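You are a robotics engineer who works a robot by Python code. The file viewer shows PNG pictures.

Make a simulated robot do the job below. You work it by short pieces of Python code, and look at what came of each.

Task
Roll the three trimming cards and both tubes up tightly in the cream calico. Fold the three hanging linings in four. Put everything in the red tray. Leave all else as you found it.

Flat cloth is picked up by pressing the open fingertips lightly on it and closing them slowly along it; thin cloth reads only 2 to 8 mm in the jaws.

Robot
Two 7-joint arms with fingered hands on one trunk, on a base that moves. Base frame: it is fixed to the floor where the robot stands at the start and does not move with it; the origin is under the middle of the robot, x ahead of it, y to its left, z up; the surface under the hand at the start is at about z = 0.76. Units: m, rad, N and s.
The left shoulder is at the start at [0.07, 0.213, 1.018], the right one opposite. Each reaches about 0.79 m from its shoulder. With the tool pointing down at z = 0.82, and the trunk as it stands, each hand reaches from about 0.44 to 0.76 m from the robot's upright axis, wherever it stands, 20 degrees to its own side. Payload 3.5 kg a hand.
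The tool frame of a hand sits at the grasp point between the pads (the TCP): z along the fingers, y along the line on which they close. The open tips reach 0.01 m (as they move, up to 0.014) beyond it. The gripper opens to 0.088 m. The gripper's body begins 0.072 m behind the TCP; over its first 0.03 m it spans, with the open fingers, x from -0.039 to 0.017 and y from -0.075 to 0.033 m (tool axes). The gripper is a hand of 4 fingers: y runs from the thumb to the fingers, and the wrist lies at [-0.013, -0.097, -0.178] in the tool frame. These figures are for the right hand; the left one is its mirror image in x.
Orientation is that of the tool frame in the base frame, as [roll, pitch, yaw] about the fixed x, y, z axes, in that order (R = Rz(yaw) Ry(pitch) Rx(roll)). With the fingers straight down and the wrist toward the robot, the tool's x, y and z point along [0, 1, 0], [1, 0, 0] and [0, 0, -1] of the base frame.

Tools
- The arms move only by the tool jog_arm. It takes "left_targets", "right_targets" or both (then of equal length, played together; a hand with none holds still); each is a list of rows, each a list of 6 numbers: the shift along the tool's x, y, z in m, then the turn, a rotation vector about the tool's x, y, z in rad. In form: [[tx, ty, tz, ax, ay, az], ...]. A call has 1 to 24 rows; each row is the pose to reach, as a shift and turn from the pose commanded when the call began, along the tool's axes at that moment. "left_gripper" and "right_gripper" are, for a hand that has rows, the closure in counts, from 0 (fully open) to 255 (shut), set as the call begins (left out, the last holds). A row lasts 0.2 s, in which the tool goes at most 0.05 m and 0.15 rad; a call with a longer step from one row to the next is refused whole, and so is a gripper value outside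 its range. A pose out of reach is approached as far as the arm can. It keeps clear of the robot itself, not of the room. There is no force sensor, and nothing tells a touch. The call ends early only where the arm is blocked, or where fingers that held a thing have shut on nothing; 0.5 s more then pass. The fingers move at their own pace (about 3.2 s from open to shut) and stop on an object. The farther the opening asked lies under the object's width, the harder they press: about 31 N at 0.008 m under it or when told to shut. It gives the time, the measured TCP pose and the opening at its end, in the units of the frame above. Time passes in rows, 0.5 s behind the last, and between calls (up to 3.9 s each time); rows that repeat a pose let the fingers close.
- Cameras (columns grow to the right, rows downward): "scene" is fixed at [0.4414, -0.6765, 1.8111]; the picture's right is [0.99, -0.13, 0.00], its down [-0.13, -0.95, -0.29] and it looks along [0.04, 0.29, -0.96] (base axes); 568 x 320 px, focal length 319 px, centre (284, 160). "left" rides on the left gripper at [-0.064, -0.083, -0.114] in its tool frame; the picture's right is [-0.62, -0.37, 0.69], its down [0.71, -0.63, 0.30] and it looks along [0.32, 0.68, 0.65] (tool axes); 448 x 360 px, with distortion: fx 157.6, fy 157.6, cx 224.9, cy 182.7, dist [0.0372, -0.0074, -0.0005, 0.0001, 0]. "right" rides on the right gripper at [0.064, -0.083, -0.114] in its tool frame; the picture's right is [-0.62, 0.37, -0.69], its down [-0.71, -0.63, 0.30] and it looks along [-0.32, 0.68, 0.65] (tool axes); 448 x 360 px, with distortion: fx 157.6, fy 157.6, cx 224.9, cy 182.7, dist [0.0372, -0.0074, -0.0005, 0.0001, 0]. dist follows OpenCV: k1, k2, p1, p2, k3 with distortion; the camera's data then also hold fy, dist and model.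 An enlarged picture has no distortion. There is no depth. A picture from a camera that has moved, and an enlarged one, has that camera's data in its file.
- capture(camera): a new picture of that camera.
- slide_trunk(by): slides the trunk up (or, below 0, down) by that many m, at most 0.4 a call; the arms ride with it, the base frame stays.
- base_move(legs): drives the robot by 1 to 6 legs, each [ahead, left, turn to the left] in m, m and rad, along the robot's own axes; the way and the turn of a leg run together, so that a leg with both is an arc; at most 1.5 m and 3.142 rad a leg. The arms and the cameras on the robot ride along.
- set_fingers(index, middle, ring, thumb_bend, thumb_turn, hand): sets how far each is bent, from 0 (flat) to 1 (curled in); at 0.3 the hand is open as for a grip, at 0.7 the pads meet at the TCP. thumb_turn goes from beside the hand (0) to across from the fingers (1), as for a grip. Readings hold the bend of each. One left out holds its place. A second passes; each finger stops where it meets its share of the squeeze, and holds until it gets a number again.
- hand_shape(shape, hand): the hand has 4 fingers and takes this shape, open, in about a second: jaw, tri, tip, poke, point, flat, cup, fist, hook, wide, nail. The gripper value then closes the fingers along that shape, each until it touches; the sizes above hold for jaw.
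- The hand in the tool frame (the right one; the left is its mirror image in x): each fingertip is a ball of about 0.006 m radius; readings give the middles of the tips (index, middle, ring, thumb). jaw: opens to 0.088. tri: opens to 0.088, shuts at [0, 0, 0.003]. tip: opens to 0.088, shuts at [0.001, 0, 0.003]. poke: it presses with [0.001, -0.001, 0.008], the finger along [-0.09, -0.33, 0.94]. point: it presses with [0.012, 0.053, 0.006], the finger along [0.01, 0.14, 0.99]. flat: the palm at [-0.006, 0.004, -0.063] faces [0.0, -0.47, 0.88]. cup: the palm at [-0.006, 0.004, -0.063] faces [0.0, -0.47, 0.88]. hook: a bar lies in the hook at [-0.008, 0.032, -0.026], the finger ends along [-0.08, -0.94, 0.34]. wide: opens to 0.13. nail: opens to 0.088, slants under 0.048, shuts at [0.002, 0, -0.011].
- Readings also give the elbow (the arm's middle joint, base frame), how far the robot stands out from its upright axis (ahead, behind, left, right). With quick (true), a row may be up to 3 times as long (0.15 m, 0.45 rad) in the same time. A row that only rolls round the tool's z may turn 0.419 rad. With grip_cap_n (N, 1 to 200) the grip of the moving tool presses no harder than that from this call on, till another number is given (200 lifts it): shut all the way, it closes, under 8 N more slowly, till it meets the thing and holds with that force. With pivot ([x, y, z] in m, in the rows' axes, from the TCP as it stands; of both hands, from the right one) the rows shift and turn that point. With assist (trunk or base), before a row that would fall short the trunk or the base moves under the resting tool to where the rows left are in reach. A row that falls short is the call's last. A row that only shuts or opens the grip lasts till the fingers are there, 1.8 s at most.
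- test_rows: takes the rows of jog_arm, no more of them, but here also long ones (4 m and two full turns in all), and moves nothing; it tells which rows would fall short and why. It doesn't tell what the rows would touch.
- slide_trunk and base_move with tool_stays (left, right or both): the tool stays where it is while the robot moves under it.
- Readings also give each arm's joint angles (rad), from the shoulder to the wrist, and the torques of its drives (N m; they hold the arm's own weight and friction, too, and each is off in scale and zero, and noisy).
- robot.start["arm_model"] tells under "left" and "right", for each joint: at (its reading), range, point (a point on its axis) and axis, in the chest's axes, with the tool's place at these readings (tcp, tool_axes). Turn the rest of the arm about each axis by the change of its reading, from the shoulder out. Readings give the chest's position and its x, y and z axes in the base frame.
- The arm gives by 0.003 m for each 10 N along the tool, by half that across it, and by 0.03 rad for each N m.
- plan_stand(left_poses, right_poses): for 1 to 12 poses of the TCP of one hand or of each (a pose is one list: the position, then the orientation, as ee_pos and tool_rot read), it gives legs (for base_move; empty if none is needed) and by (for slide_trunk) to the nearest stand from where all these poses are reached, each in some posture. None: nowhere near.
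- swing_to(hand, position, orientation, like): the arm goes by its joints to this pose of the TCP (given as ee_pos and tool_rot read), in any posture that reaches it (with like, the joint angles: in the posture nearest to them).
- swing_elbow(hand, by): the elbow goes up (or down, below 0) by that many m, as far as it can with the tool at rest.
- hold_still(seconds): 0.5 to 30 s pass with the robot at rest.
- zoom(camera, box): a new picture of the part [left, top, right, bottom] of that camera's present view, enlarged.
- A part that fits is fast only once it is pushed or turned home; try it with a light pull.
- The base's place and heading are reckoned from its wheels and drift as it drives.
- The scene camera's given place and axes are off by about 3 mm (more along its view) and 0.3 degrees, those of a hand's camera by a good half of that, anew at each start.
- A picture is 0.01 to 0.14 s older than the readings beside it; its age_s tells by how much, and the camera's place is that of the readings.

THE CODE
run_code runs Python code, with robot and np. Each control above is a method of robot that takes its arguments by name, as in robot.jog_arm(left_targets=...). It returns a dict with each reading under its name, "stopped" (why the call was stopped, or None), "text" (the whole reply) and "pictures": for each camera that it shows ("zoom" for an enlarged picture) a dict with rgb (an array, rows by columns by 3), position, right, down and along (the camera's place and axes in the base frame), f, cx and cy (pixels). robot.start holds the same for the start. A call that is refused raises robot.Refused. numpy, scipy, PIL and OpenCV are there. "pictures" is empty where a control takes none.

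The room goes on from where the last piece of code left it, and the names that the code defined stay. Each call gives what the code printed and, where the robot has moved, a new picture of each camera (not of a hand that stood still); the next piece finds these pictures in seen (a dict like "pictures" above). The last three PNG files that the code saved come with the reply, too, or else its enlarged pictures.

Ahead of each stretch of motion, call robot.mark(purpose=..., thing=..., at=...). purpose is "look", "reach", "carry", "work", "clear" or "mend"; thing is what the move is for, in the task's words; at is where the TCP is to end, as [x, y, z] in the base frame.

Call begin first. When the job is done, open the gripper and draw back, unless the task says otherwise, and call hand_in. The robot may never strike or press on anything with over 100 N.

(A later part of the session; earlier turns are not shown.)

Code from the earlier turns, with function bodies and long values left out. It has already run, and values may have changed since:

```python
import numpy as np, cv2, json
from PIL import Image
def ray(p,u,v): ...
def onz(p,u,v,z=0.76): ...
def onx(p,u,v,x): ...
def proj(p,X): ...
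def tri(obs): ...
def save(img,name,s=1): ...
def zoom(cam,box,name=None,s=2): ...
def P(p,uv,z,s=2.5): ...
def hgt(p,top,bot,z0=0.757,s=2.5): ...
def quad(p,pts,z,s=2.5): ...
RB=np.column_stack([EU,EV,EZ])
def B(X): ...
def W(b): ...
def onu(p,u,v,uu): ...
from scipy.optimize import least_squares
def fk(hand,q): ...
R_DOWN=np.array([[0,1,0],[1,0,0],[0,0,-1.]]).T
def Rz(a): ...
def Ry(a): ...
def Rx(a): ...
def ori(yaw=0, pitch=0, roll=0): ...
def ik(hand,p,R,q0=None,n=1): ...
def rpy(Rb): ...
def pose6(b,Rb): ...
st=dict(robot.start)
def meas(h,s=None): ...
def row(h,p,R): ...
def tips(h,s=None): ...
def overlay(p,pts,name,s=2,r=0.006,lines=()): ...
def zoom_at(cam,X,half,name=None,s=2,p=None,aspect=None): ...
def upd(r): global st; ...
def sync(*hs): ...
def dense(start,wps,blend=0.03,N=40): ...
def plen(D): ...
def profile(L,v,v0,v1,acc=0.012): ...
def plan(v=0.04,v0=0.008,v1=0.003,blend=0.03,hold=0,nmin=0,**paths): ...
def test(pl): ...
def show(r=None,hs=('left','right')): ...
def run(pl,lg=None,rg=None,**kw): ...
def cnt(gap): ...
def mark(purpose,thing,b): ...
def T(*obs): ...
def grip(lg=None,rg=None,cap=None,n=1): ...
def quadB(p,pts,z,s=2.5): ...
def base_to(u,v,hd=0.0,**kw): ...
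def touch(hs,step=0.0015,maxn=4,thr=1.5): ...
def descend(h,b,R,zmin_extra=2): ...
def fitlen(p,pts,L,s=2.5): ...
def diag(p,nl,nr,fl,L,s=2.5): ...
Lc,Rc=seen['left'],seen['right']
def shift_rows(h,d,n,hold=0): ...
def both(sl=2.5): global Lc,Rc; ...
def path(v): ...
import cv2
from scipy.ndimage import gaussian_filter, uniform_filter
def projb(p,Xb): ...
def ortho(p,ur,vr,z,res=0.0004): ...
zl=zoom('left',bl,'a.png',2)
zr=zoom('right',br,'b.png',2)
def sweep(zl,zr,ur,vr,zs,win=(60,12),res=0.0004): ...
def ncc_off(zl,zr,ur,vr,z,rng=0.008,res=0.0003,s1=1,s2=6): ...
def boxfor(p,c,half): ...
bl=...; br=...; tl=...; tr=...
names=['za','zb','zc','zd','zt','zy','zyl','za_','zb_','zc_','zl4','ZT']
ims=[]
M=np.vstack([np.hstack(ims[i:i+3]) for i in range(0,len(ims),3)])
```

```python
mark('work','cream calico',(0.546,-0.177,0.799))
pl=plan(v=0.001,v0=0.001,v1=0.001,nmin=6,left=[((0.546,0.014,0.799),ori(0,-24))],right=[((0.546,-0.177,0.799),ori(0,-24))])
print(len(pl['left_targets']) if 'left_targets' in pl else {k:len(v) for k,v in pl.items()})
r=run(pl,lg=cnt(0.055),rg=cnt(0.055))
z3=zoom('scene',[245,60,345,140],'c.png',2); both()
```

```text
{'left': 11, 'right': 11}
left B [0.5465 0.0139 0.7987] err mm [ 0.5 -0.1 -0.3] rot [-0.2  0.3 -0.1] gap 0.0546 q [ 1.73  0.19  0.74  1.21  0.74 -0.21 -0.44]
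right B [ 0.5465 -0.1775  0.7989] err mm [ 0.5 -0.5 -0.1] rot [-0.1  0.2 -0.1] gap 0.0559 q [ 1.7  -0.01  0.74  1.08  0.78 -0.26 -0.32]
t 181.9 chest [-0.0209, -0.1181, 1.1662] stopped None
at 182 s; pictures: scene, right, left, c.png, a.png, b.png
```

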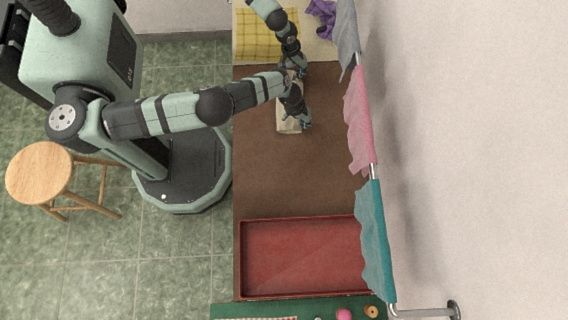

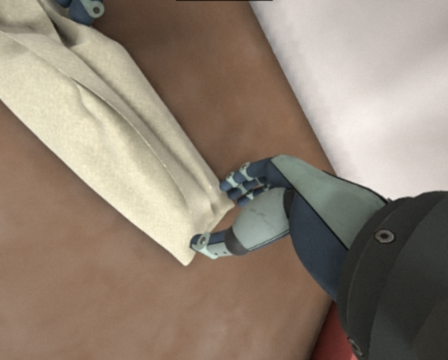

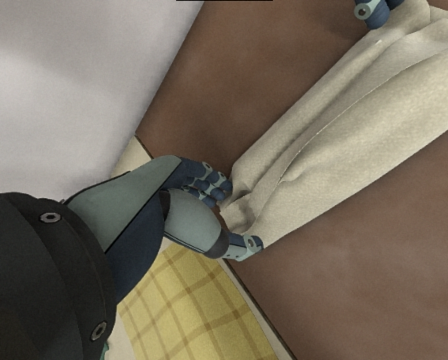

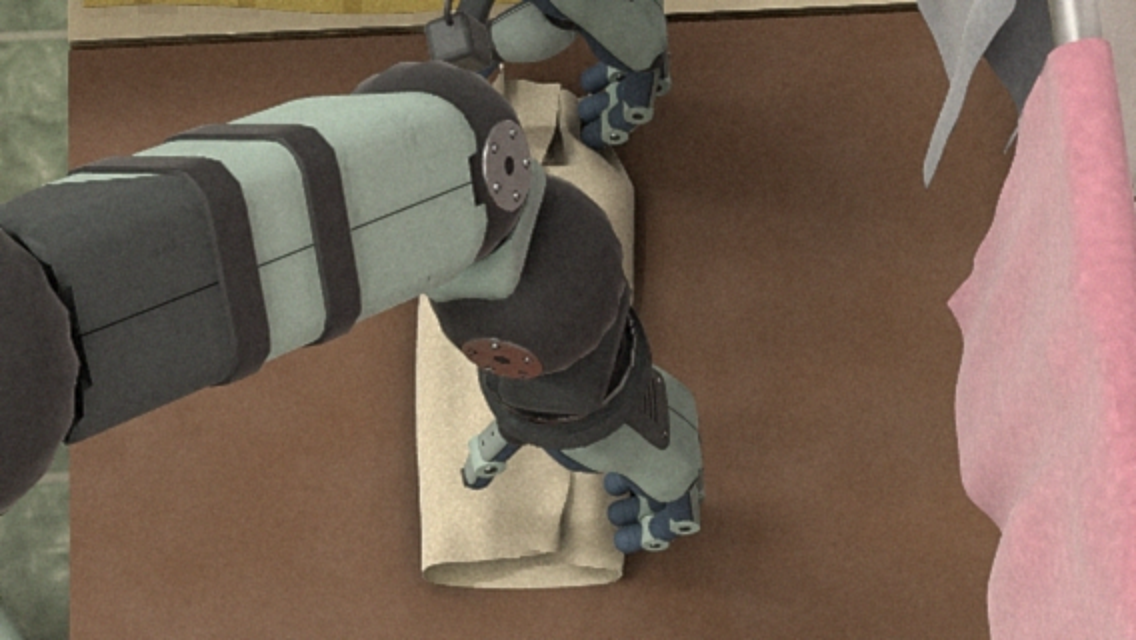

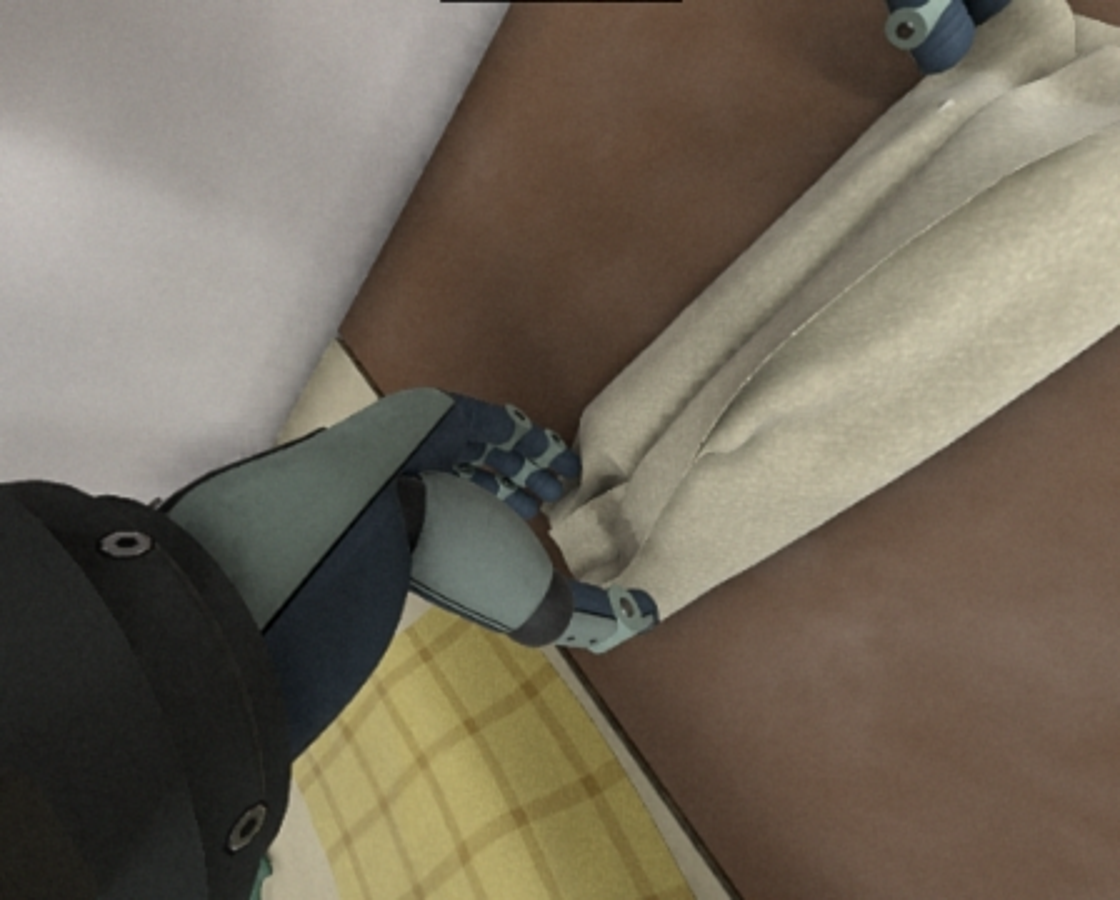

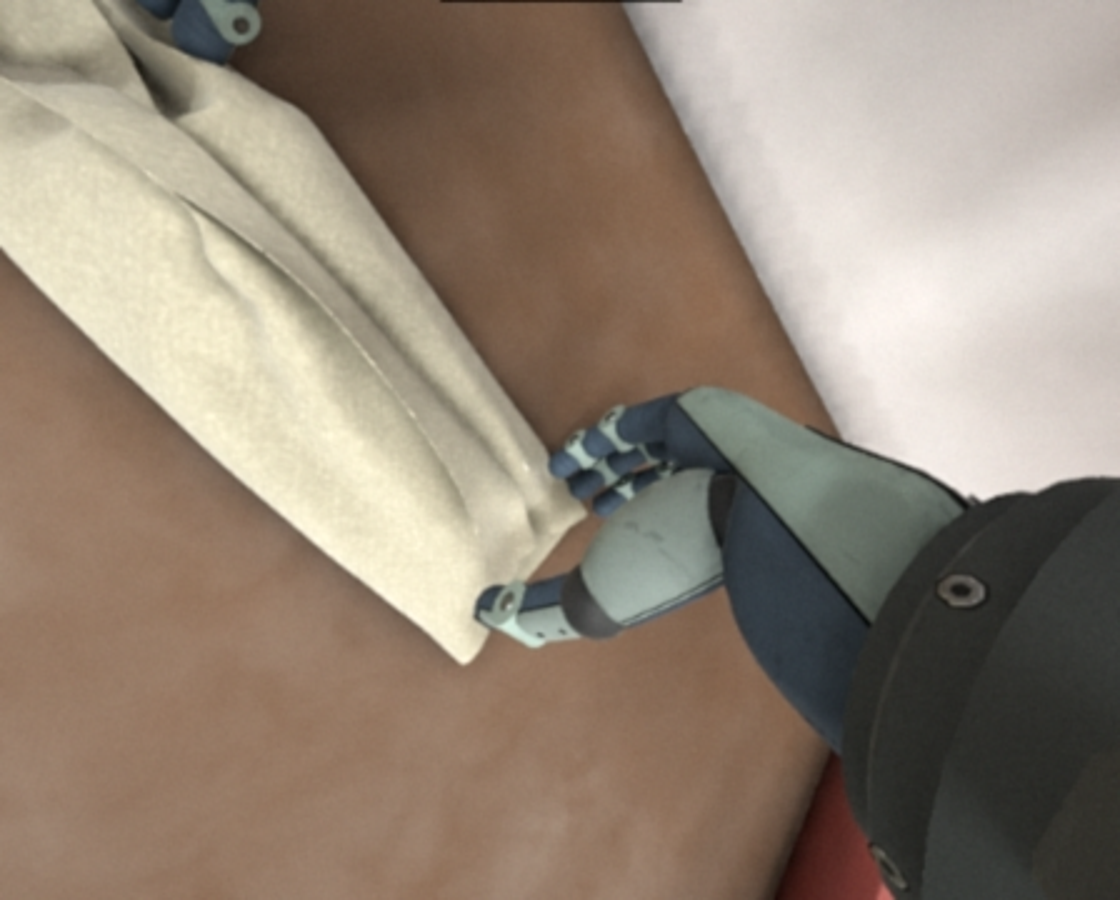

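```python
def section(vc=-0.08,u0=0.485,u1=0.59,du=0.004,zref=0.78,half=70,uc=None):
    uc=uc or (u0+u1)/2
    L=robot.capture(camera='left')['pictures']['left'];R_=robot.capture(camera='right')['pictures']['right']
    zl=zoom('left',boxfor(L,[uc,vc,zref],half),'a.png',2);zr=zoom('right',boxfor(R_,[uc,vc,zref],half),'b.png',2)
    base=B(L['position'])[1]-B(R_['position'])[1];H=B(L['position'])[2]
    for u in np.arange(u0,u1,du):
        best=None
        for z in (0.77,0.785):
            c,ou,ov=ncc_off(zl,zr,(u,u+0.006),(vc-0.012,vc+0.012),z,rng=0.006)
            zt_=H-(H-z)*base/(base+ov)
            if best is None or c>best[0]: best=(c,float(ou),round(float(zt_),3))
        print(round(u+0.003,3),best)
    return zl,zr
zl,zr=section()
for z in (0.767,):
    print(' R near',[B(P(Rc,p,z)).round(3).tolist() for p in [(0,248),(200,440),(400,607),(465,663)]])
    print(' R far ',[B(P(Rc,p,z)).round(3).tolist() for p in [(230,65),(305,115),(430,295),(550,470),(585,512)]])
print(' free edge R',[B(P(Rc,p,0.785)).round(3).tolist() for p in [(10,85),(180,195),(350,335),(470,510)]])
```

```text
0.488 (0.93, 0.0009, 0.759)
0.492 (0.98, 0.0027, 0.752)
0.496 (0.62, 0.0033, 0.776)
0.5 (0.91, 0.0033, 0.762)
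0.504 (0.86, 0.003, 0.761)
0.508 (0.92, 0.0033, 0.762)
0.512 (0.88, 0.0033, 0.762)
0.516 (0.66, 0.0033, 0.763)
0.52 (0.48, 0.0033, 0.771)
0.524 (0.73, 0.0033, 0.773)
0.528 (0.67, 0.0039, 0.777)
0.532 (0.67, 0.0039, 0.777)
0.536 (0.62, 0.006, 0.789)
0.54 (0.62, 0.0039, 0.776)
0.544 (0.91, 0.0039, 0.793)
0.548 (0.93, 0.0042, 0.79)
0.552 (0.89, 0.0039, 0.786)
0.556 (0.95, 0.0033, 0.768)
0.56 (0.95, 0.0036, 0.768)
0.564 (0.79, 0.003, 0.768)
0.568 (0.78, 0.0033, 0.768)
0.572 (0.85, 0.0036, 0.768)
0.576 (0.71, 0.0036, 0.767)
0.58 (0.98, 0.003, 0.758)
0.584 (0.89, 0.0051, 0.797)
0.588 (0.94, 0.0048, 0.796)
0.592 (0.78, 0.0027, 0.785)
 R near [[0.501, -0.013, 0.767], [0.494, -0.078, 0.767], [0.491, -0.166, 0.767], [0.49, -0.204, 0.767]]
 R far  [[0.588, 0.005, 0.767], [0.597, -0.014, 0.767], [0.589, -0.083, 0.767], [0.576, -0.175, 0.767], [0.575, -0.204, 0.767]]
 free edge R [[0.532, 0.004, 0.785], [0.543, -0.029, 0.785], [0.549, -0.082, 0.785], [0.535, -0.154, 0.785]]
at 182 s; pictures: a.png, b.png
```

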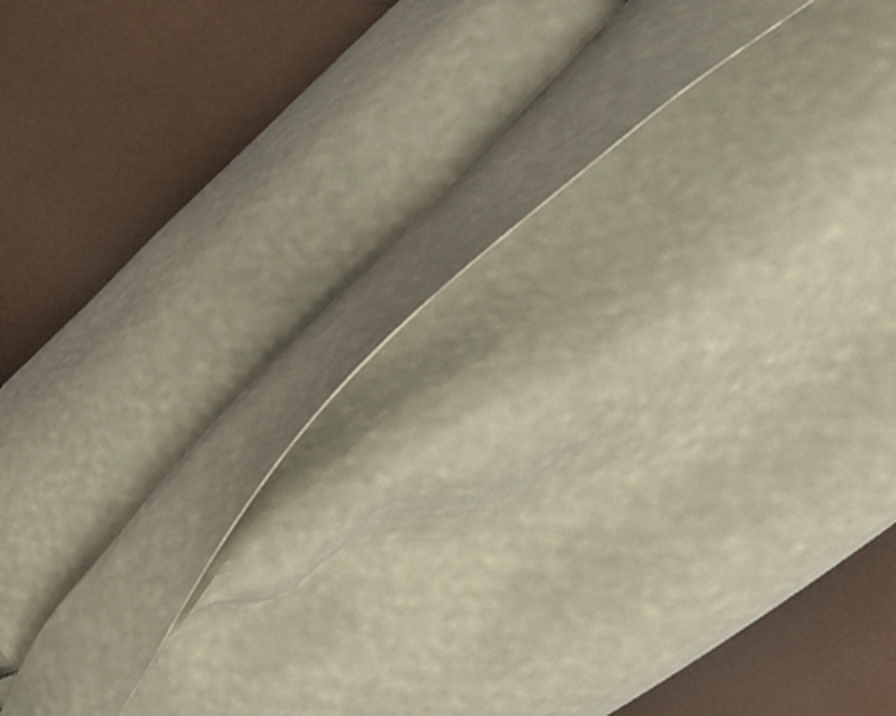

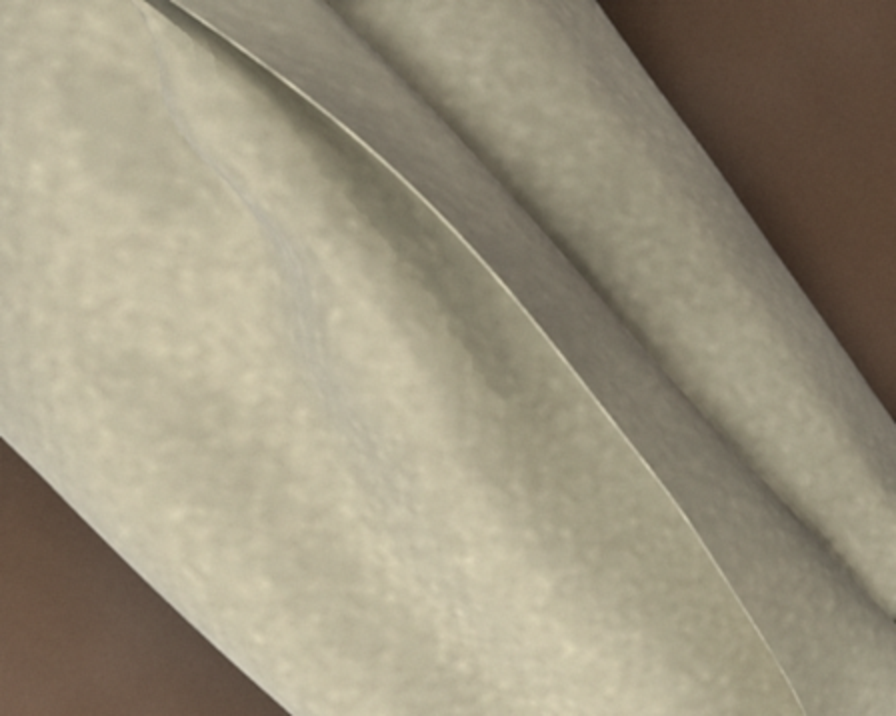

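```python
Lc0,Rc0=Lc,Rc; zl0,zr0=zl,zr
for ro in (15,-15):
    R_=RB.T@ori(0,0,ro); print(ro,(R_@np.array([0,0,-1.])).round(2))
def campos(h,b,R):
    return B(W(np.array(b))+R@np.array([0.064 if h=='right' else -0.064,-0.083,-0.114]))
for yaw,pit,ro in [(12,0,14),(12,-20,18),(10,-25,20)]:
    for s in (1,-1):
        print(yaw,pit,s*ro,campos('right',(0.55,-0.135,0.8),ori(yaw,pit,s*ro)).round(3),campos('left',(0.55,-0.035,0.8),ori(-yaw,pit,-s*ro)).round(3))
```

```text
15 [ 0.02 -0.26  0.97]
-15 [-0.02  0.26  0.97]
12 0 14 [ 0.461 -0.126  0.926] [ 0.463 -0.059  0.926]
12 0 -14 [ 0.445 -0.073  0.895] [ 0.457 -0.114  0.895]
12 -20 18 [ 0.51  -0.12   0.949] [ 0.513 -0.056  0.949]
12 -20 -18 [ 0.476 -0.057  0.912] [ 0.491 -0.124  0.912]
10 -25 20 [ 0.525 -0.12   0.952] [ 0.528 -0.054  0.952]
10 -25 -20 [ 0.487 -0.049  0.912] [ 0.502 -0.13   0.912]
at 182 s; pictures: none, as the robot has not moved
```

```python
def ori(yaw=0,pitch=0,roll=0):
    return RB@Rz(yaw)@Ry(-pitch)@Rx(roll)@RB.T@R_DOWN
print((RB.T@ori()).round(3))
mark('reach','cream calico',(0.543,-0.133,0.822))
base_to(0.045,-0.115,tool_stays='both')
pl=plan(v=0.02,left=[((0.546,0.008,0.825),ori(-2,-18,-3),0.012),((0.543,-0.037,0.824),ori(-10,0,-13))],right=[((0.546,-0.172,0.825),ori(2,-18,3),0.012),((0.543,-0.133,0.824),ori(10,0,13))])
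r=test(pl); print(r['text'][:300])
if 'every row' in r['text']:
    r=run(pl,lg=cnt(0.04),rg=cnt(0.04))
z3=zoom('scene',[245,60,345,140],'c.png',2); both()
```

```text
[[-0.085  0.996  0.   ]
 [ 0.996  0.085  0.   ]
 [ 0.     0.    -1.   ]]
base [ 0.0445 -0.112   0.    ] -0.0847328176381612
left B [0.5437 0.013  0.7995] err mm [0. 0. 0.] rot [0. 0. 0.] gap 0.0546 q [ 1.79  0.29  0.78  1.55  0.78 -0.   -0.3 ]
right B [ 0.5435 -0.1778  0.7991] err mm [0. 0. 0.] rot [0. 0. 0.] gap 0.0559 q [ 1.76  0.13  0.83  1.47  0.82 -0.04 -0.2 ]
t 184.4 chest [0.0378, -0.1174, 1.1663] stopped None
9 rows: every row is in reach
every row is in reach
left fingertips at the last pose, as now bent (base frame): [[0.568, -0.097, 0.822], [0.572, -0.084, 0.819], [0.577, -0.07, 0.818], [0.505, -0.075, 0.822]]
right fingertips at the last pose, as now bent (base frame): [[0.562, -0.17, 0.823], [0.563, -0.184, 0.82], [0.566, -0.198
left B [ 0.5432 -0.0371  0.8237] err mm [ 0.2 -0.1 -0.3] rot [0.1 0.2 0.1] gap 0.0401 q [ 1.8   0.48  0.77  1.89  0.38  0.48 -0.47]
right B [ 0.5428 -0.133   0.8242] err mm [-0.2 -0.   0.2] rot [-0.2  0.1  0. ] gap 0.0391 q [ 1.78  0.3   0.81  1.85  0.44  0.57 -0.3 ]
t 186.7 chest [0.0375, -0.1174, 1.1663] stopped None
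at 187 s; pictures: scene, right, left, c.png, a.png, b.png
```

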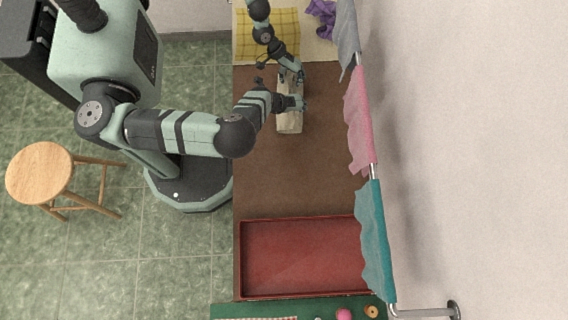

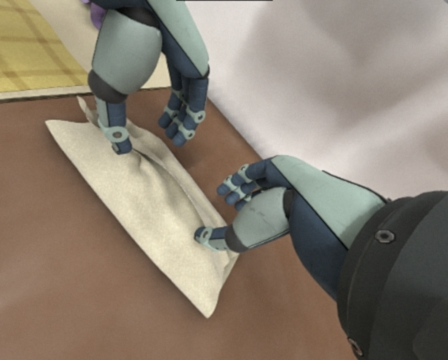

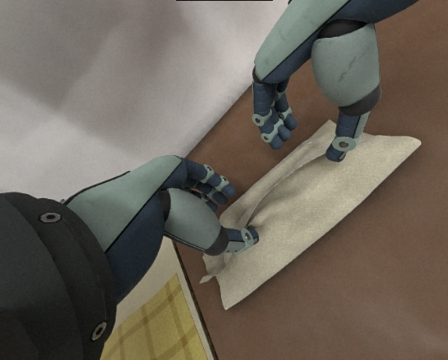

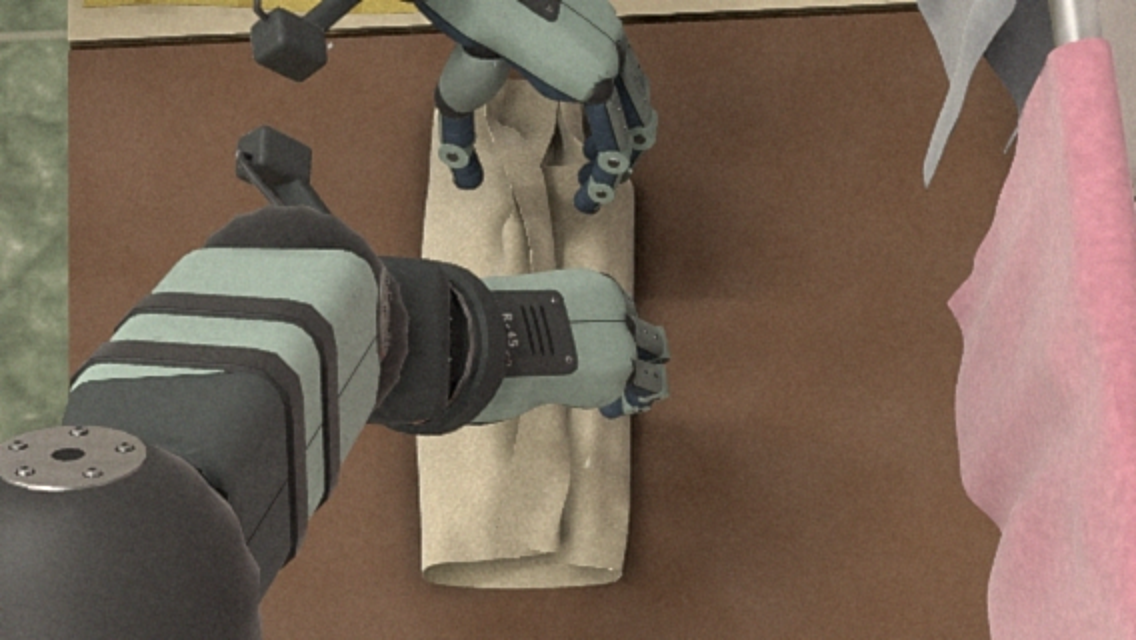

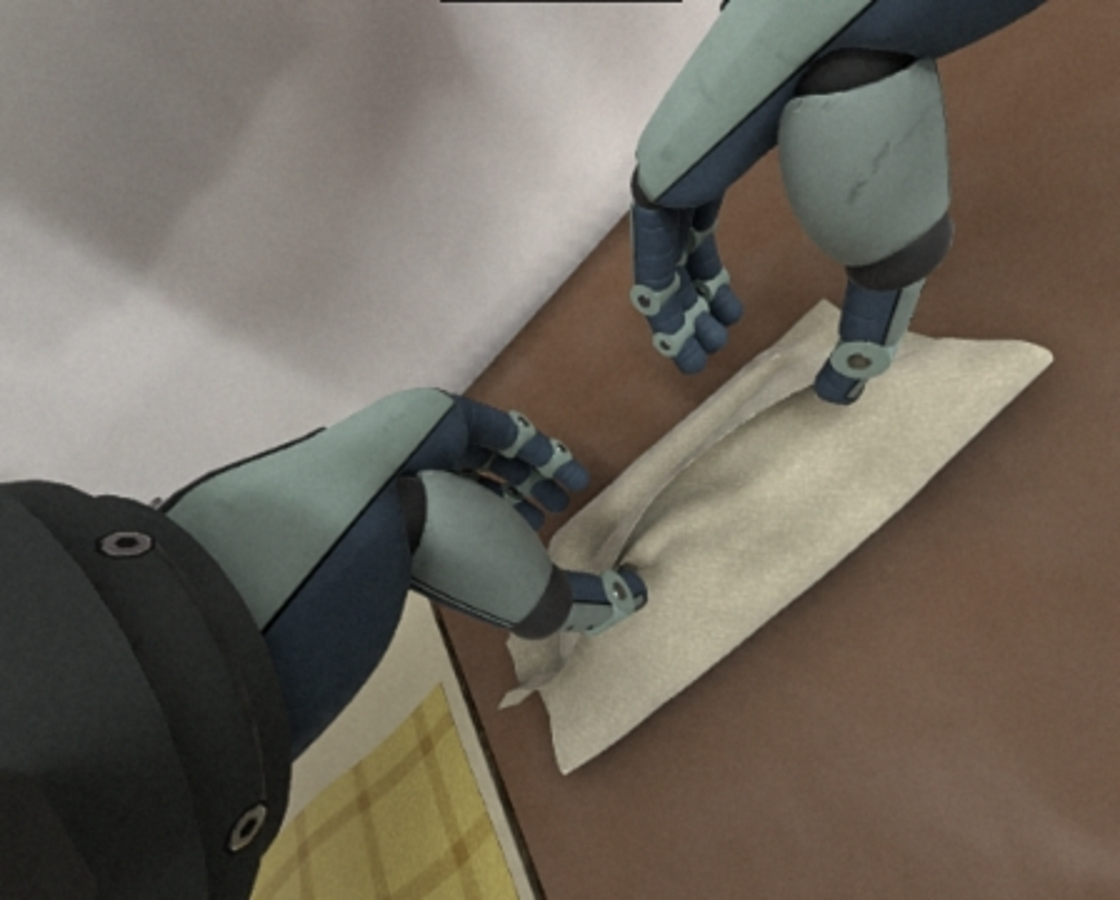

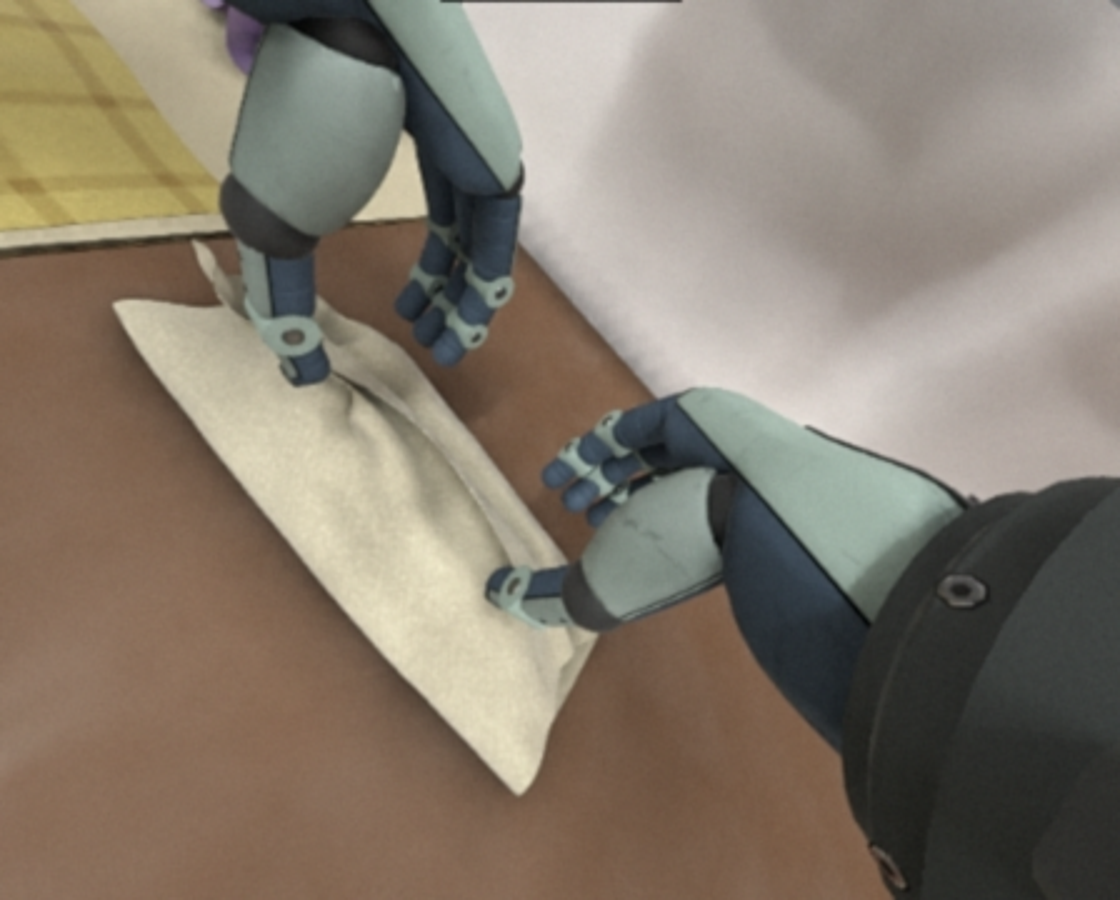

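```python
def ori(yaw=0,pitch=0,roll=0):
    return Rz(yaw)@Ry(-pitch)@Rx(roll)@R_DOWN
za=zoom('right',[90,80,230,190],'a.png',2); zb=zoom('left',[240,90,380,200],'b.png',2)
overlay(za,tips('left'),'a.png',2); overlay(zb,tips('right'),'b.png',2)
print(np.array([B(t) for t in tips('left')]).round(4)); print(np.array([B(t) for t in tips('right')]).round(4))
```

```text
[[ 0.5678 -0.0475  0.8217]
 [ 0.5697 -0.0336  0.8174]
 [ 0.5728 -0.02    0.8169]
 [ 0.5173 -0.0335  0.8224]]
[[ 0.5672 -0.1229  0.8223]
 [ 0.5696 -0.1365  0.8195]
 [ 0.5732 -0.1506  0.8197]
 [ 0.5163 -0.137   0.8208]]
at 187 s; pictures: a.png, b.png
```

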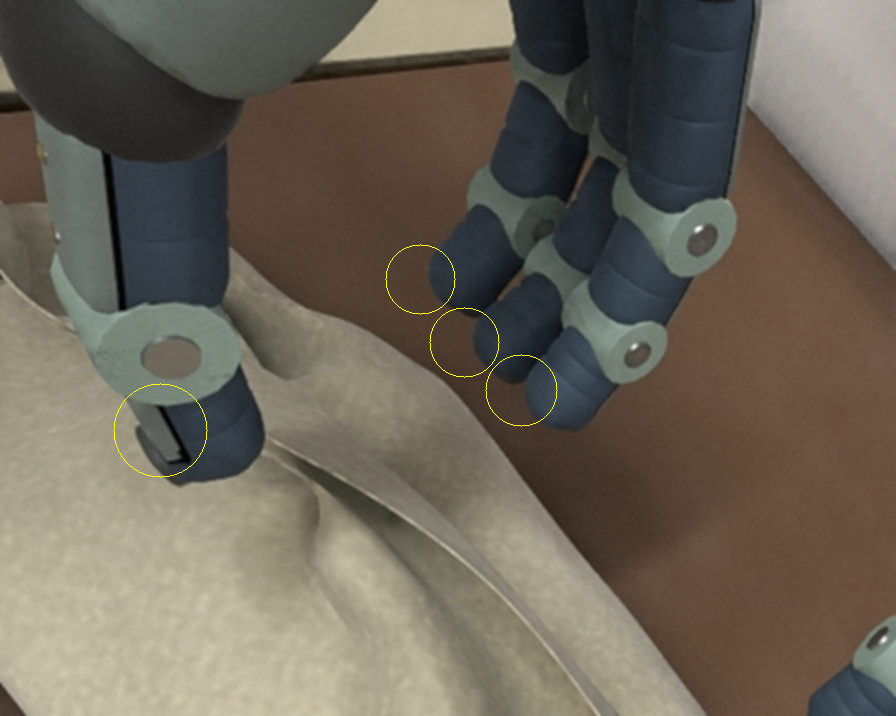

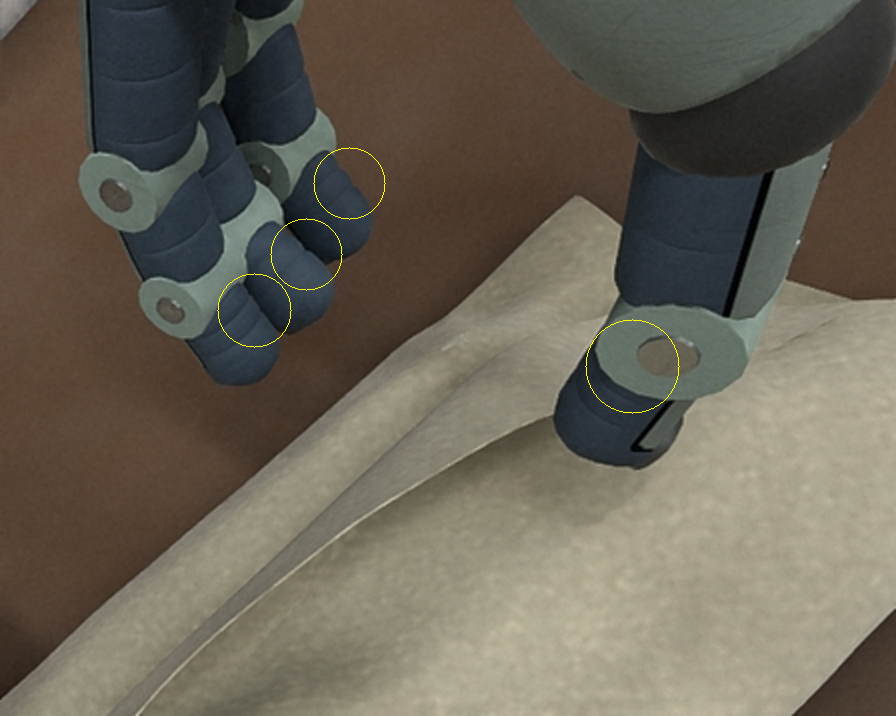

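```python
tl_=tips('left');tr_=tips('right')
obsA=np.array([(562,395),(510,347),(466,277),(213,435)])/2;obsB=np.array([(243,350),(297,296),(338,226),(605,418)])/2
def res(d):
    return np.concatenate([np.concatenate([proj(za,tl_[i]+d)-obsA[i] for i in range(4)]),np.concatenate([proj(zb,tr_[i]-d)-obsB[i] for i in range(4)])])
s_=least_squares(res,np.zeros(3));print(RB.T@s_.x,np.abs(s_.fun).max())
dLR=s_.x
def shifted(p,d):
    q=dict(p);q['position']=np.array(p['position'])+d;return q
def section2(vc,u0=0.488,u1=0.59,du=0.004,zref=0.775,half=50,d=None):
    uc=(u0+u1)/2
    L=robot.capture(camera='left')['pictures']['left'];R_=robot.capture(camera='right')['pictures']['right']
    zl=shifted(zoom('left',boxfor(L,[uc,vc,zref],half),'a.png',2),d);zr=zoom('right',boxfor(R_,[uc,vc,zref],half),'b.png',2)
    base=B(zl['position'])[1]-B(R_['position'])[1];H=B(zl['position'])[2]
    out=[]
    for u in np.arange(u0,u1,du):
        best=None
        for z in (0.77,0.785):
            c,ou,ov=ncc_off(zl,zr,(u,u+0.007),(vc-0.012,vc+0.012),z,rng=0.005)
            zt_=H-(H-z)*base/(base+ov)
            if best is None or c>best[0]: best=(c,float(ou),round(float(zt_),3))
        out.append((round(float(u+0.003),3),)+best)
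    return out
for vc in (-0.04,-0.085,-0.13):
    print(vc,[(o[0],o[3],o[2]) for o in section2(vc,d=dLR) if o[1]>0.7])
```

```text
[ 0.0017 -0.0057  0.0041] 4.787823457023421
-0.04 [(0.491, 0.816, 0.0025), (0.495, 0.816, 0.0019), (0.499, 0.816, 0.0013), (0.503, 0.789, -0.005), (0.507, 0.786, 0.0019), (0.511, 0.788, 0.0031), (0.515, 0.791, 0.0022), (0.519, 0.791, 0.0034), (0.523, 0.793, 0.0034), (0.527, 0.794, 0.0037), (0.555, 0.808, 0.0046), (0.567, 0.79, 0.0019), (0.571, 0.791, 0.0022), (0.575, 0.79, 0.0019), (0.579, 0.791, 0.0034), (0.583, 0.802, 0.0019), (0.587, 0.803, 0.0019), (0.591, 0.721, 0.0007)]
-0.085 [(0.491, 0.816, 0.001), (0.495, 0.815, 0.0001), (0.499, 0.786, 0.0013), (0.503, 0.787, 0.0022), (0.507, 0.786, 0.001), (0.511, 0.786, 0.001), (0.515, 0.787, 0.0022), (0.519, 0.788, 0.0022), (0.523, 0.79, 0.0022), (0.531, 0.796, 0.0028), (0.535, 0.798, 0.0031), (0.539, 0.8, 0.0034), (0.543, 0.8, 0.0034), (0.551, 0.793, 0.0016), (0.555, 0.816, 0.0037), (0.559, 0.794, 0.0031), (0.563, 0.791, 0.0019), (0.571, 0.79, 0.001), (0.579, 0.783, 0.0004), (0.583, 0.799, 0.0007), (0.587, 0.725, -0.0002), (0.591, 0.782, 0.0016)]
-0.13 [(0.491, 0.761, 0.0046), (0.495, 0.807, -0.0047), (0.499, 0.786, 0.0013), (0.503, 0.787, 0.0013), (0.507, 0.787, 0.0013), (0.511, 0.787, 0.0013), (0.515, 0.788, 0.0013), (0.519, 0.79, 0.0016), (0.523, 0.792, 0.0016), (0.527, 0.793, 0.0019), (0.531, 0.794, 0.0019), (0.547, 0.808, 0.0019), (0.551, 0.804, 0.0016), (0.555, 0.788, 0.001), (0.559, 0.79, 0.0007), (0.567, 0.791, 0.0022), (0.571, 0.767, -0.0011), (0.575, 0.757, -0.0014), (0.583, 0.767, 0.0001), (0.587, 0.723, -0.0011)]
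at 187 s; pictures: a.png, b.png
```

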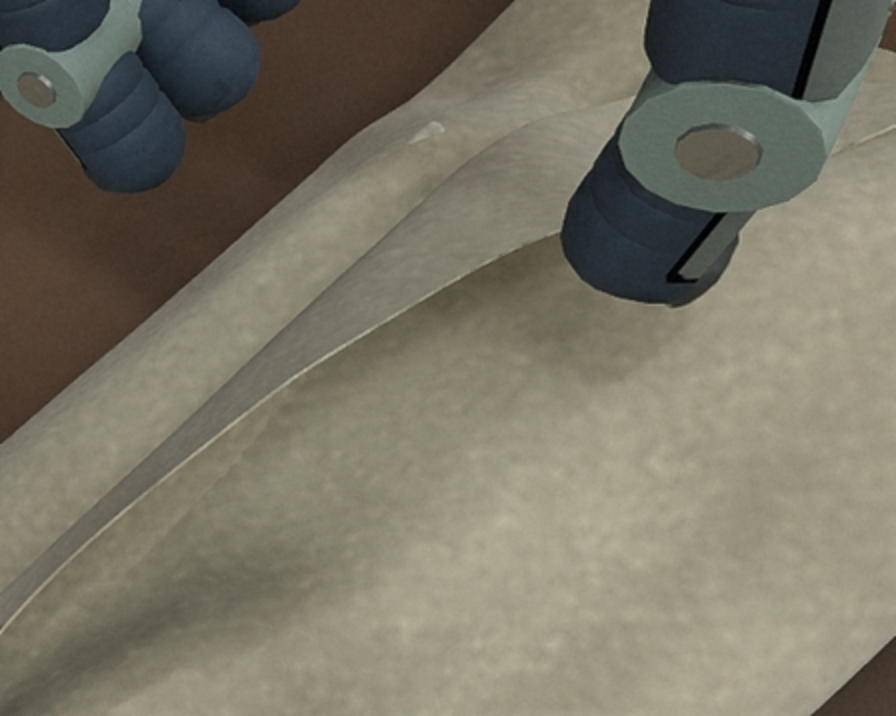

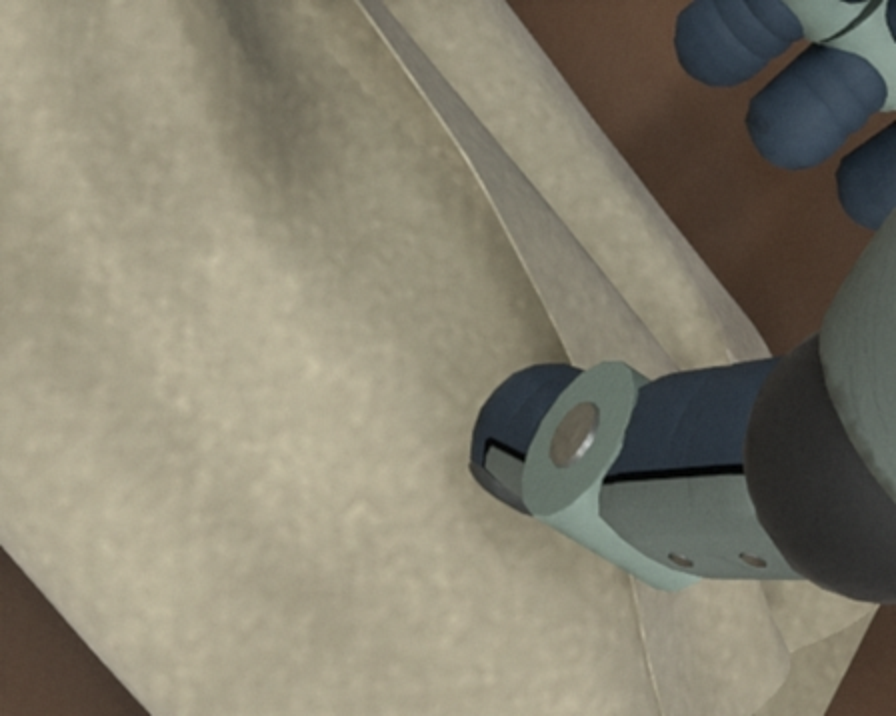

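```python
for px in [(500,130),(510,175),(522,215),(530,260)]:
    print('scene edge',px,(B(P(z3,px,0.803,s=2))+[-0.0035,0.009,0]).round(3))
for px in [(548,200),(554,260),(568,420),(570,480),(560,545)]:
    print('scene fold',px,(B(P(z3,px,0.795,s=2))+[-0.0035,0.009,0]).round(3))
for px in [(635,200),(632,280),(630,450),(421,250),(417,450)]:
    print('scene side',px,(B(P(z3,px,0.775,s=2))+[-0.0035,0.009,0]).round(3))
for z in (0.79,0.80,0.81):
    print(z,'R now',[B(P(Rc,p,z)).round(3)[:2].tolist() for p in [(340,376),(400,412),(450,460),(485,510),(505,560)]])
    print(z,'R old',[B(P(Rc0,p,z)).round(3)[:2].tolist() for p in [(100,140),(180,195),(280,270),(350,335),(420,420),(470,510)]])
```

```text
scene edge (500, 130) [ 0.532 -0.003  0.803]
scene edge (510, 175) [ 0.536 -0.026  0.803]
scene edge (522, 215) [ 0.54  -0.046  0.803]
scene edge (530, 260) [ 0.542 -0.069  0.803]
scene fold (548, 200) [ 0.553 -0.035  0.795]
scene fold (554, 260) [ 0.554 -0.065  0.795]
scene fold (568, 420) [ 0.555 -0.143  0.795]
scene fold (570, 480) [ 0.555 -0.172  0.795]
scene fold (560, 545) [ 0.549 -0.202  0.795]
scene side (635, 200) [ 0.593 -0.025  0.775]
scene side (632, 280) [ 0.589 -0.066  0.775]
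scene side (630, 450) [ 0.583 -0.15   0.775]
scene side (421, 250) [ 0.495 -0.046  0.775]
scene side (417, 450) [ 0.489 -0.145  0.775]
0.79 R now [[0.547, -0.026], [0.556, -0.053], [0.558, -0.084], [0.553, -0.113], [0.542, -0.135]]
0.79 R old [[0.537, -0.015], [0.542, -0.032], [0.547, -0.058], [0.548, -0.083], [0.545, -0.117], [0.534, -0.153]]
0.8 R now [[0.541, -0.031], [0.55, -0.056], [0.551, -0.086], [0.546, -0.112], [0.536, -0.133]]
0.8 R old [[0.536, -0.022], [0.54, -0.037], [0.545, -0.062], [0.546, -0.085], [0.543, -0.117], [0.533, -0.15]]
0.81 R now [[0.535, -0.037], [0.543, -0.06], [0.544, -0.088], [0.54, -0.112], [0.531, -0.132]]
0.81 R old [[0.535, -0.028], [0.538, -0.043], [0.543, -0.065], [0.544, -0.087], [0.541, -0.116], [0.532, -0.147]]
at 187 s; pictures: none, as the robot has not moved
```

```python
mark('reach','cream calico',(0.546,-0.128,0.798))
pl=plan(v=0.012,left=[((0.547,-0.041,0.797),ori(-13,3,-16))],right=[((0.546,-0.128,0.798),ori(13,3,16))])
r=test(pl); print(r['text'][:60])
if 'every row' in r['text']:
    r=run(pl,lg=cnt(0.036),rg=cnt(0.036))
z3=zoom('scene',[265,70,325,115],'c.png',2)
za=zoom('right',[100,90,260,260],'a.png',2); zb=zoom('left',[190,90,350,260],'b.png',2)
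```

```text
4 rows: every row is in reach
every row is in reach
left fingertips at the last pose, as n
left B [ 0.5477 -0.0409  0.7968] err mm [ 0.7  0.1 -0.2] rot [-0.1  0.1 -0.1] gap 0.0354 q [ 1.7   0.51  0.72  1.83  0.13  0.51 -0.67]
right B [ 0.5455 -0.1277  0.7977] err mm [-0.5  0.3 -0.3] rot [-0.   0.1  0.1] gap 0.0352 q [ 1.7   0.32  0.74  1.79  0.22  0.56 -0.48]
t 187.8 chest [0.0375, -0.1174, 1.1663] stopped None
at 188 s; pictures: scene, right, left, c.png, a.png, b.png
```

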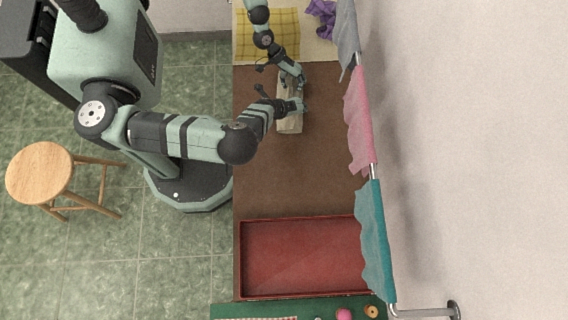

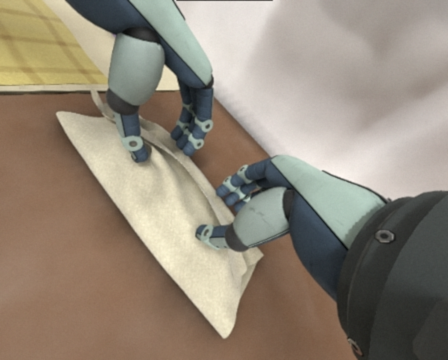

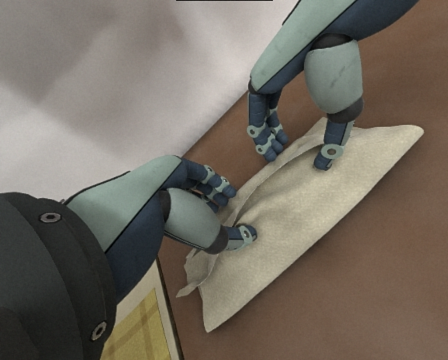

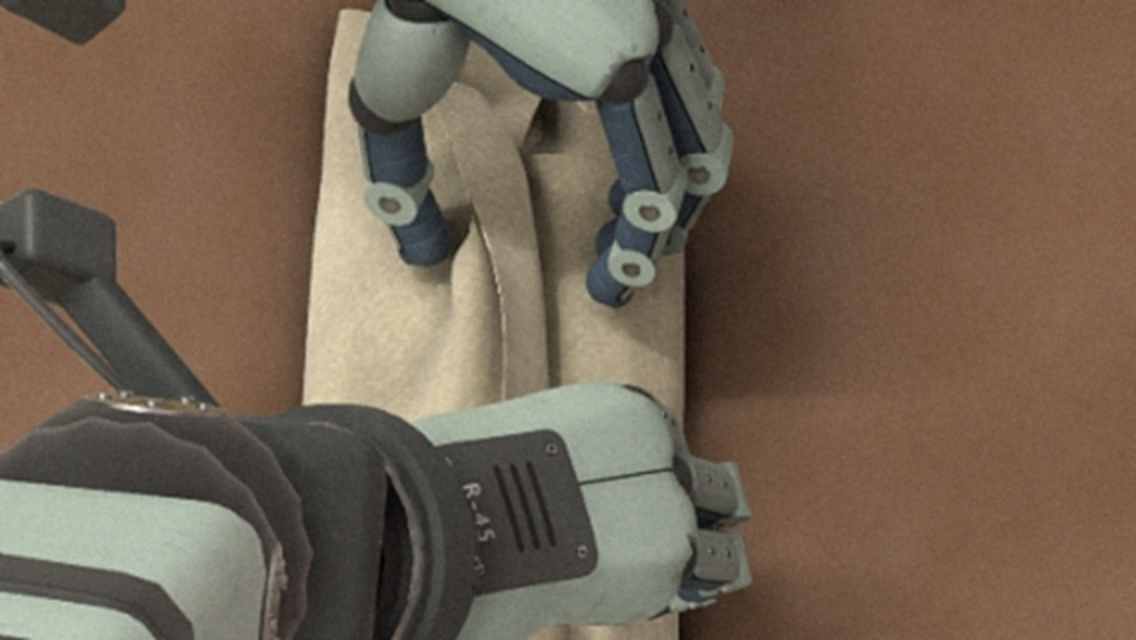

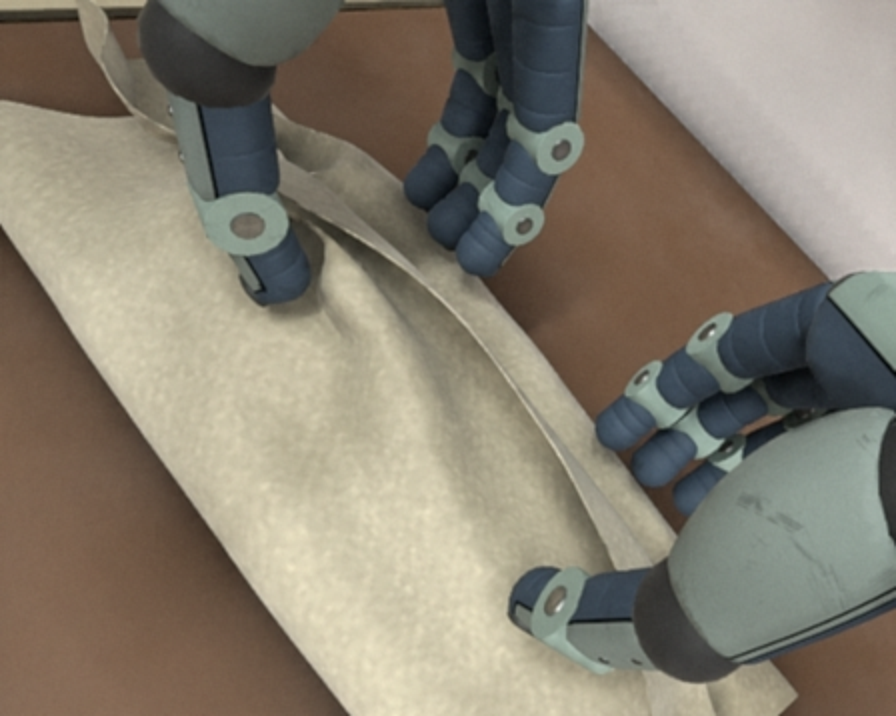

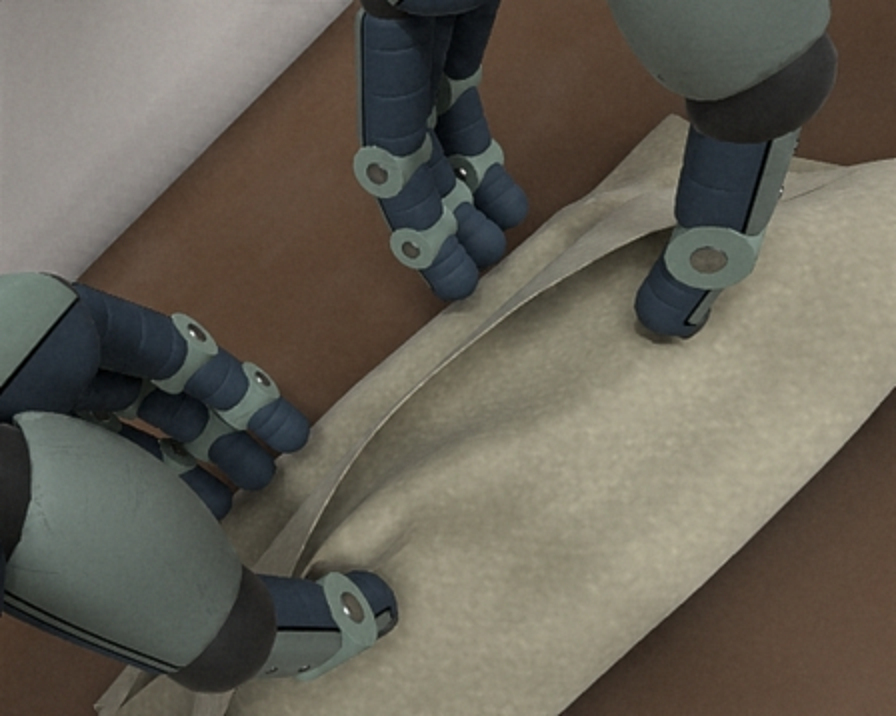

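```python
mark('work','cream calico',(0.547,-0.128,0.801))
pl=plan(v=0.0007,v0=0.0007,v1=0.0007,hold=4,left=[((0.548,-0.041,0.801),ori(-13,3,-16))],right=[((0.547,-0.128,0.8005),ori(13,3,16))])
print(len(pl['left']))
r=run(pl,lg=255,rg=255,grip_cap_n=7)
print(st['left_fingertips'],st['right_fingertips'])
z3=zoom('scene',[265,70,325,115],'c.png',2)
za=zoom('right',[100,90,260,260],'a.png',2); zb=zoom('left',[190,90,350,260],'b.png',2)
```

```text
10
left B [ 0.5477 -0.0414  0.8009] err mm [-0.3 -0.4 -0.1] rot [-0.1  0.1  0. ] gap 0.0 q [ 1.7   0.51  0.72  1.84  0.14  0.5  -0.66]
right B [ 0.5467 -0.1275  0.8002] err mm [-0.3  0.5 -0.3] rot [-0.   0.1  0.1] gap 0.0 q [ 1.7   0.32  0.74  1.79  0.22  0.56 -0.48]
t 191.8 chest [0.0374, -0.1174, 1.1663] stopped None
[[-0.0076, 0.0047, 0.0044], [0.0096, 0.004, 0.0041], [0.0229, -0.0012, 0.001], [-0.0002, -0.0059, 0.0038]] [[0.0049, 0.0028, 0.0036], [-0.0089, 0.0032, 0.0047], [-0.0228, -0.0008, 0.0], [-0.0021, -0.0039, 0.0033]]
at 192 s; pictures: scene, right, left, c.png, a.png, b.png
```

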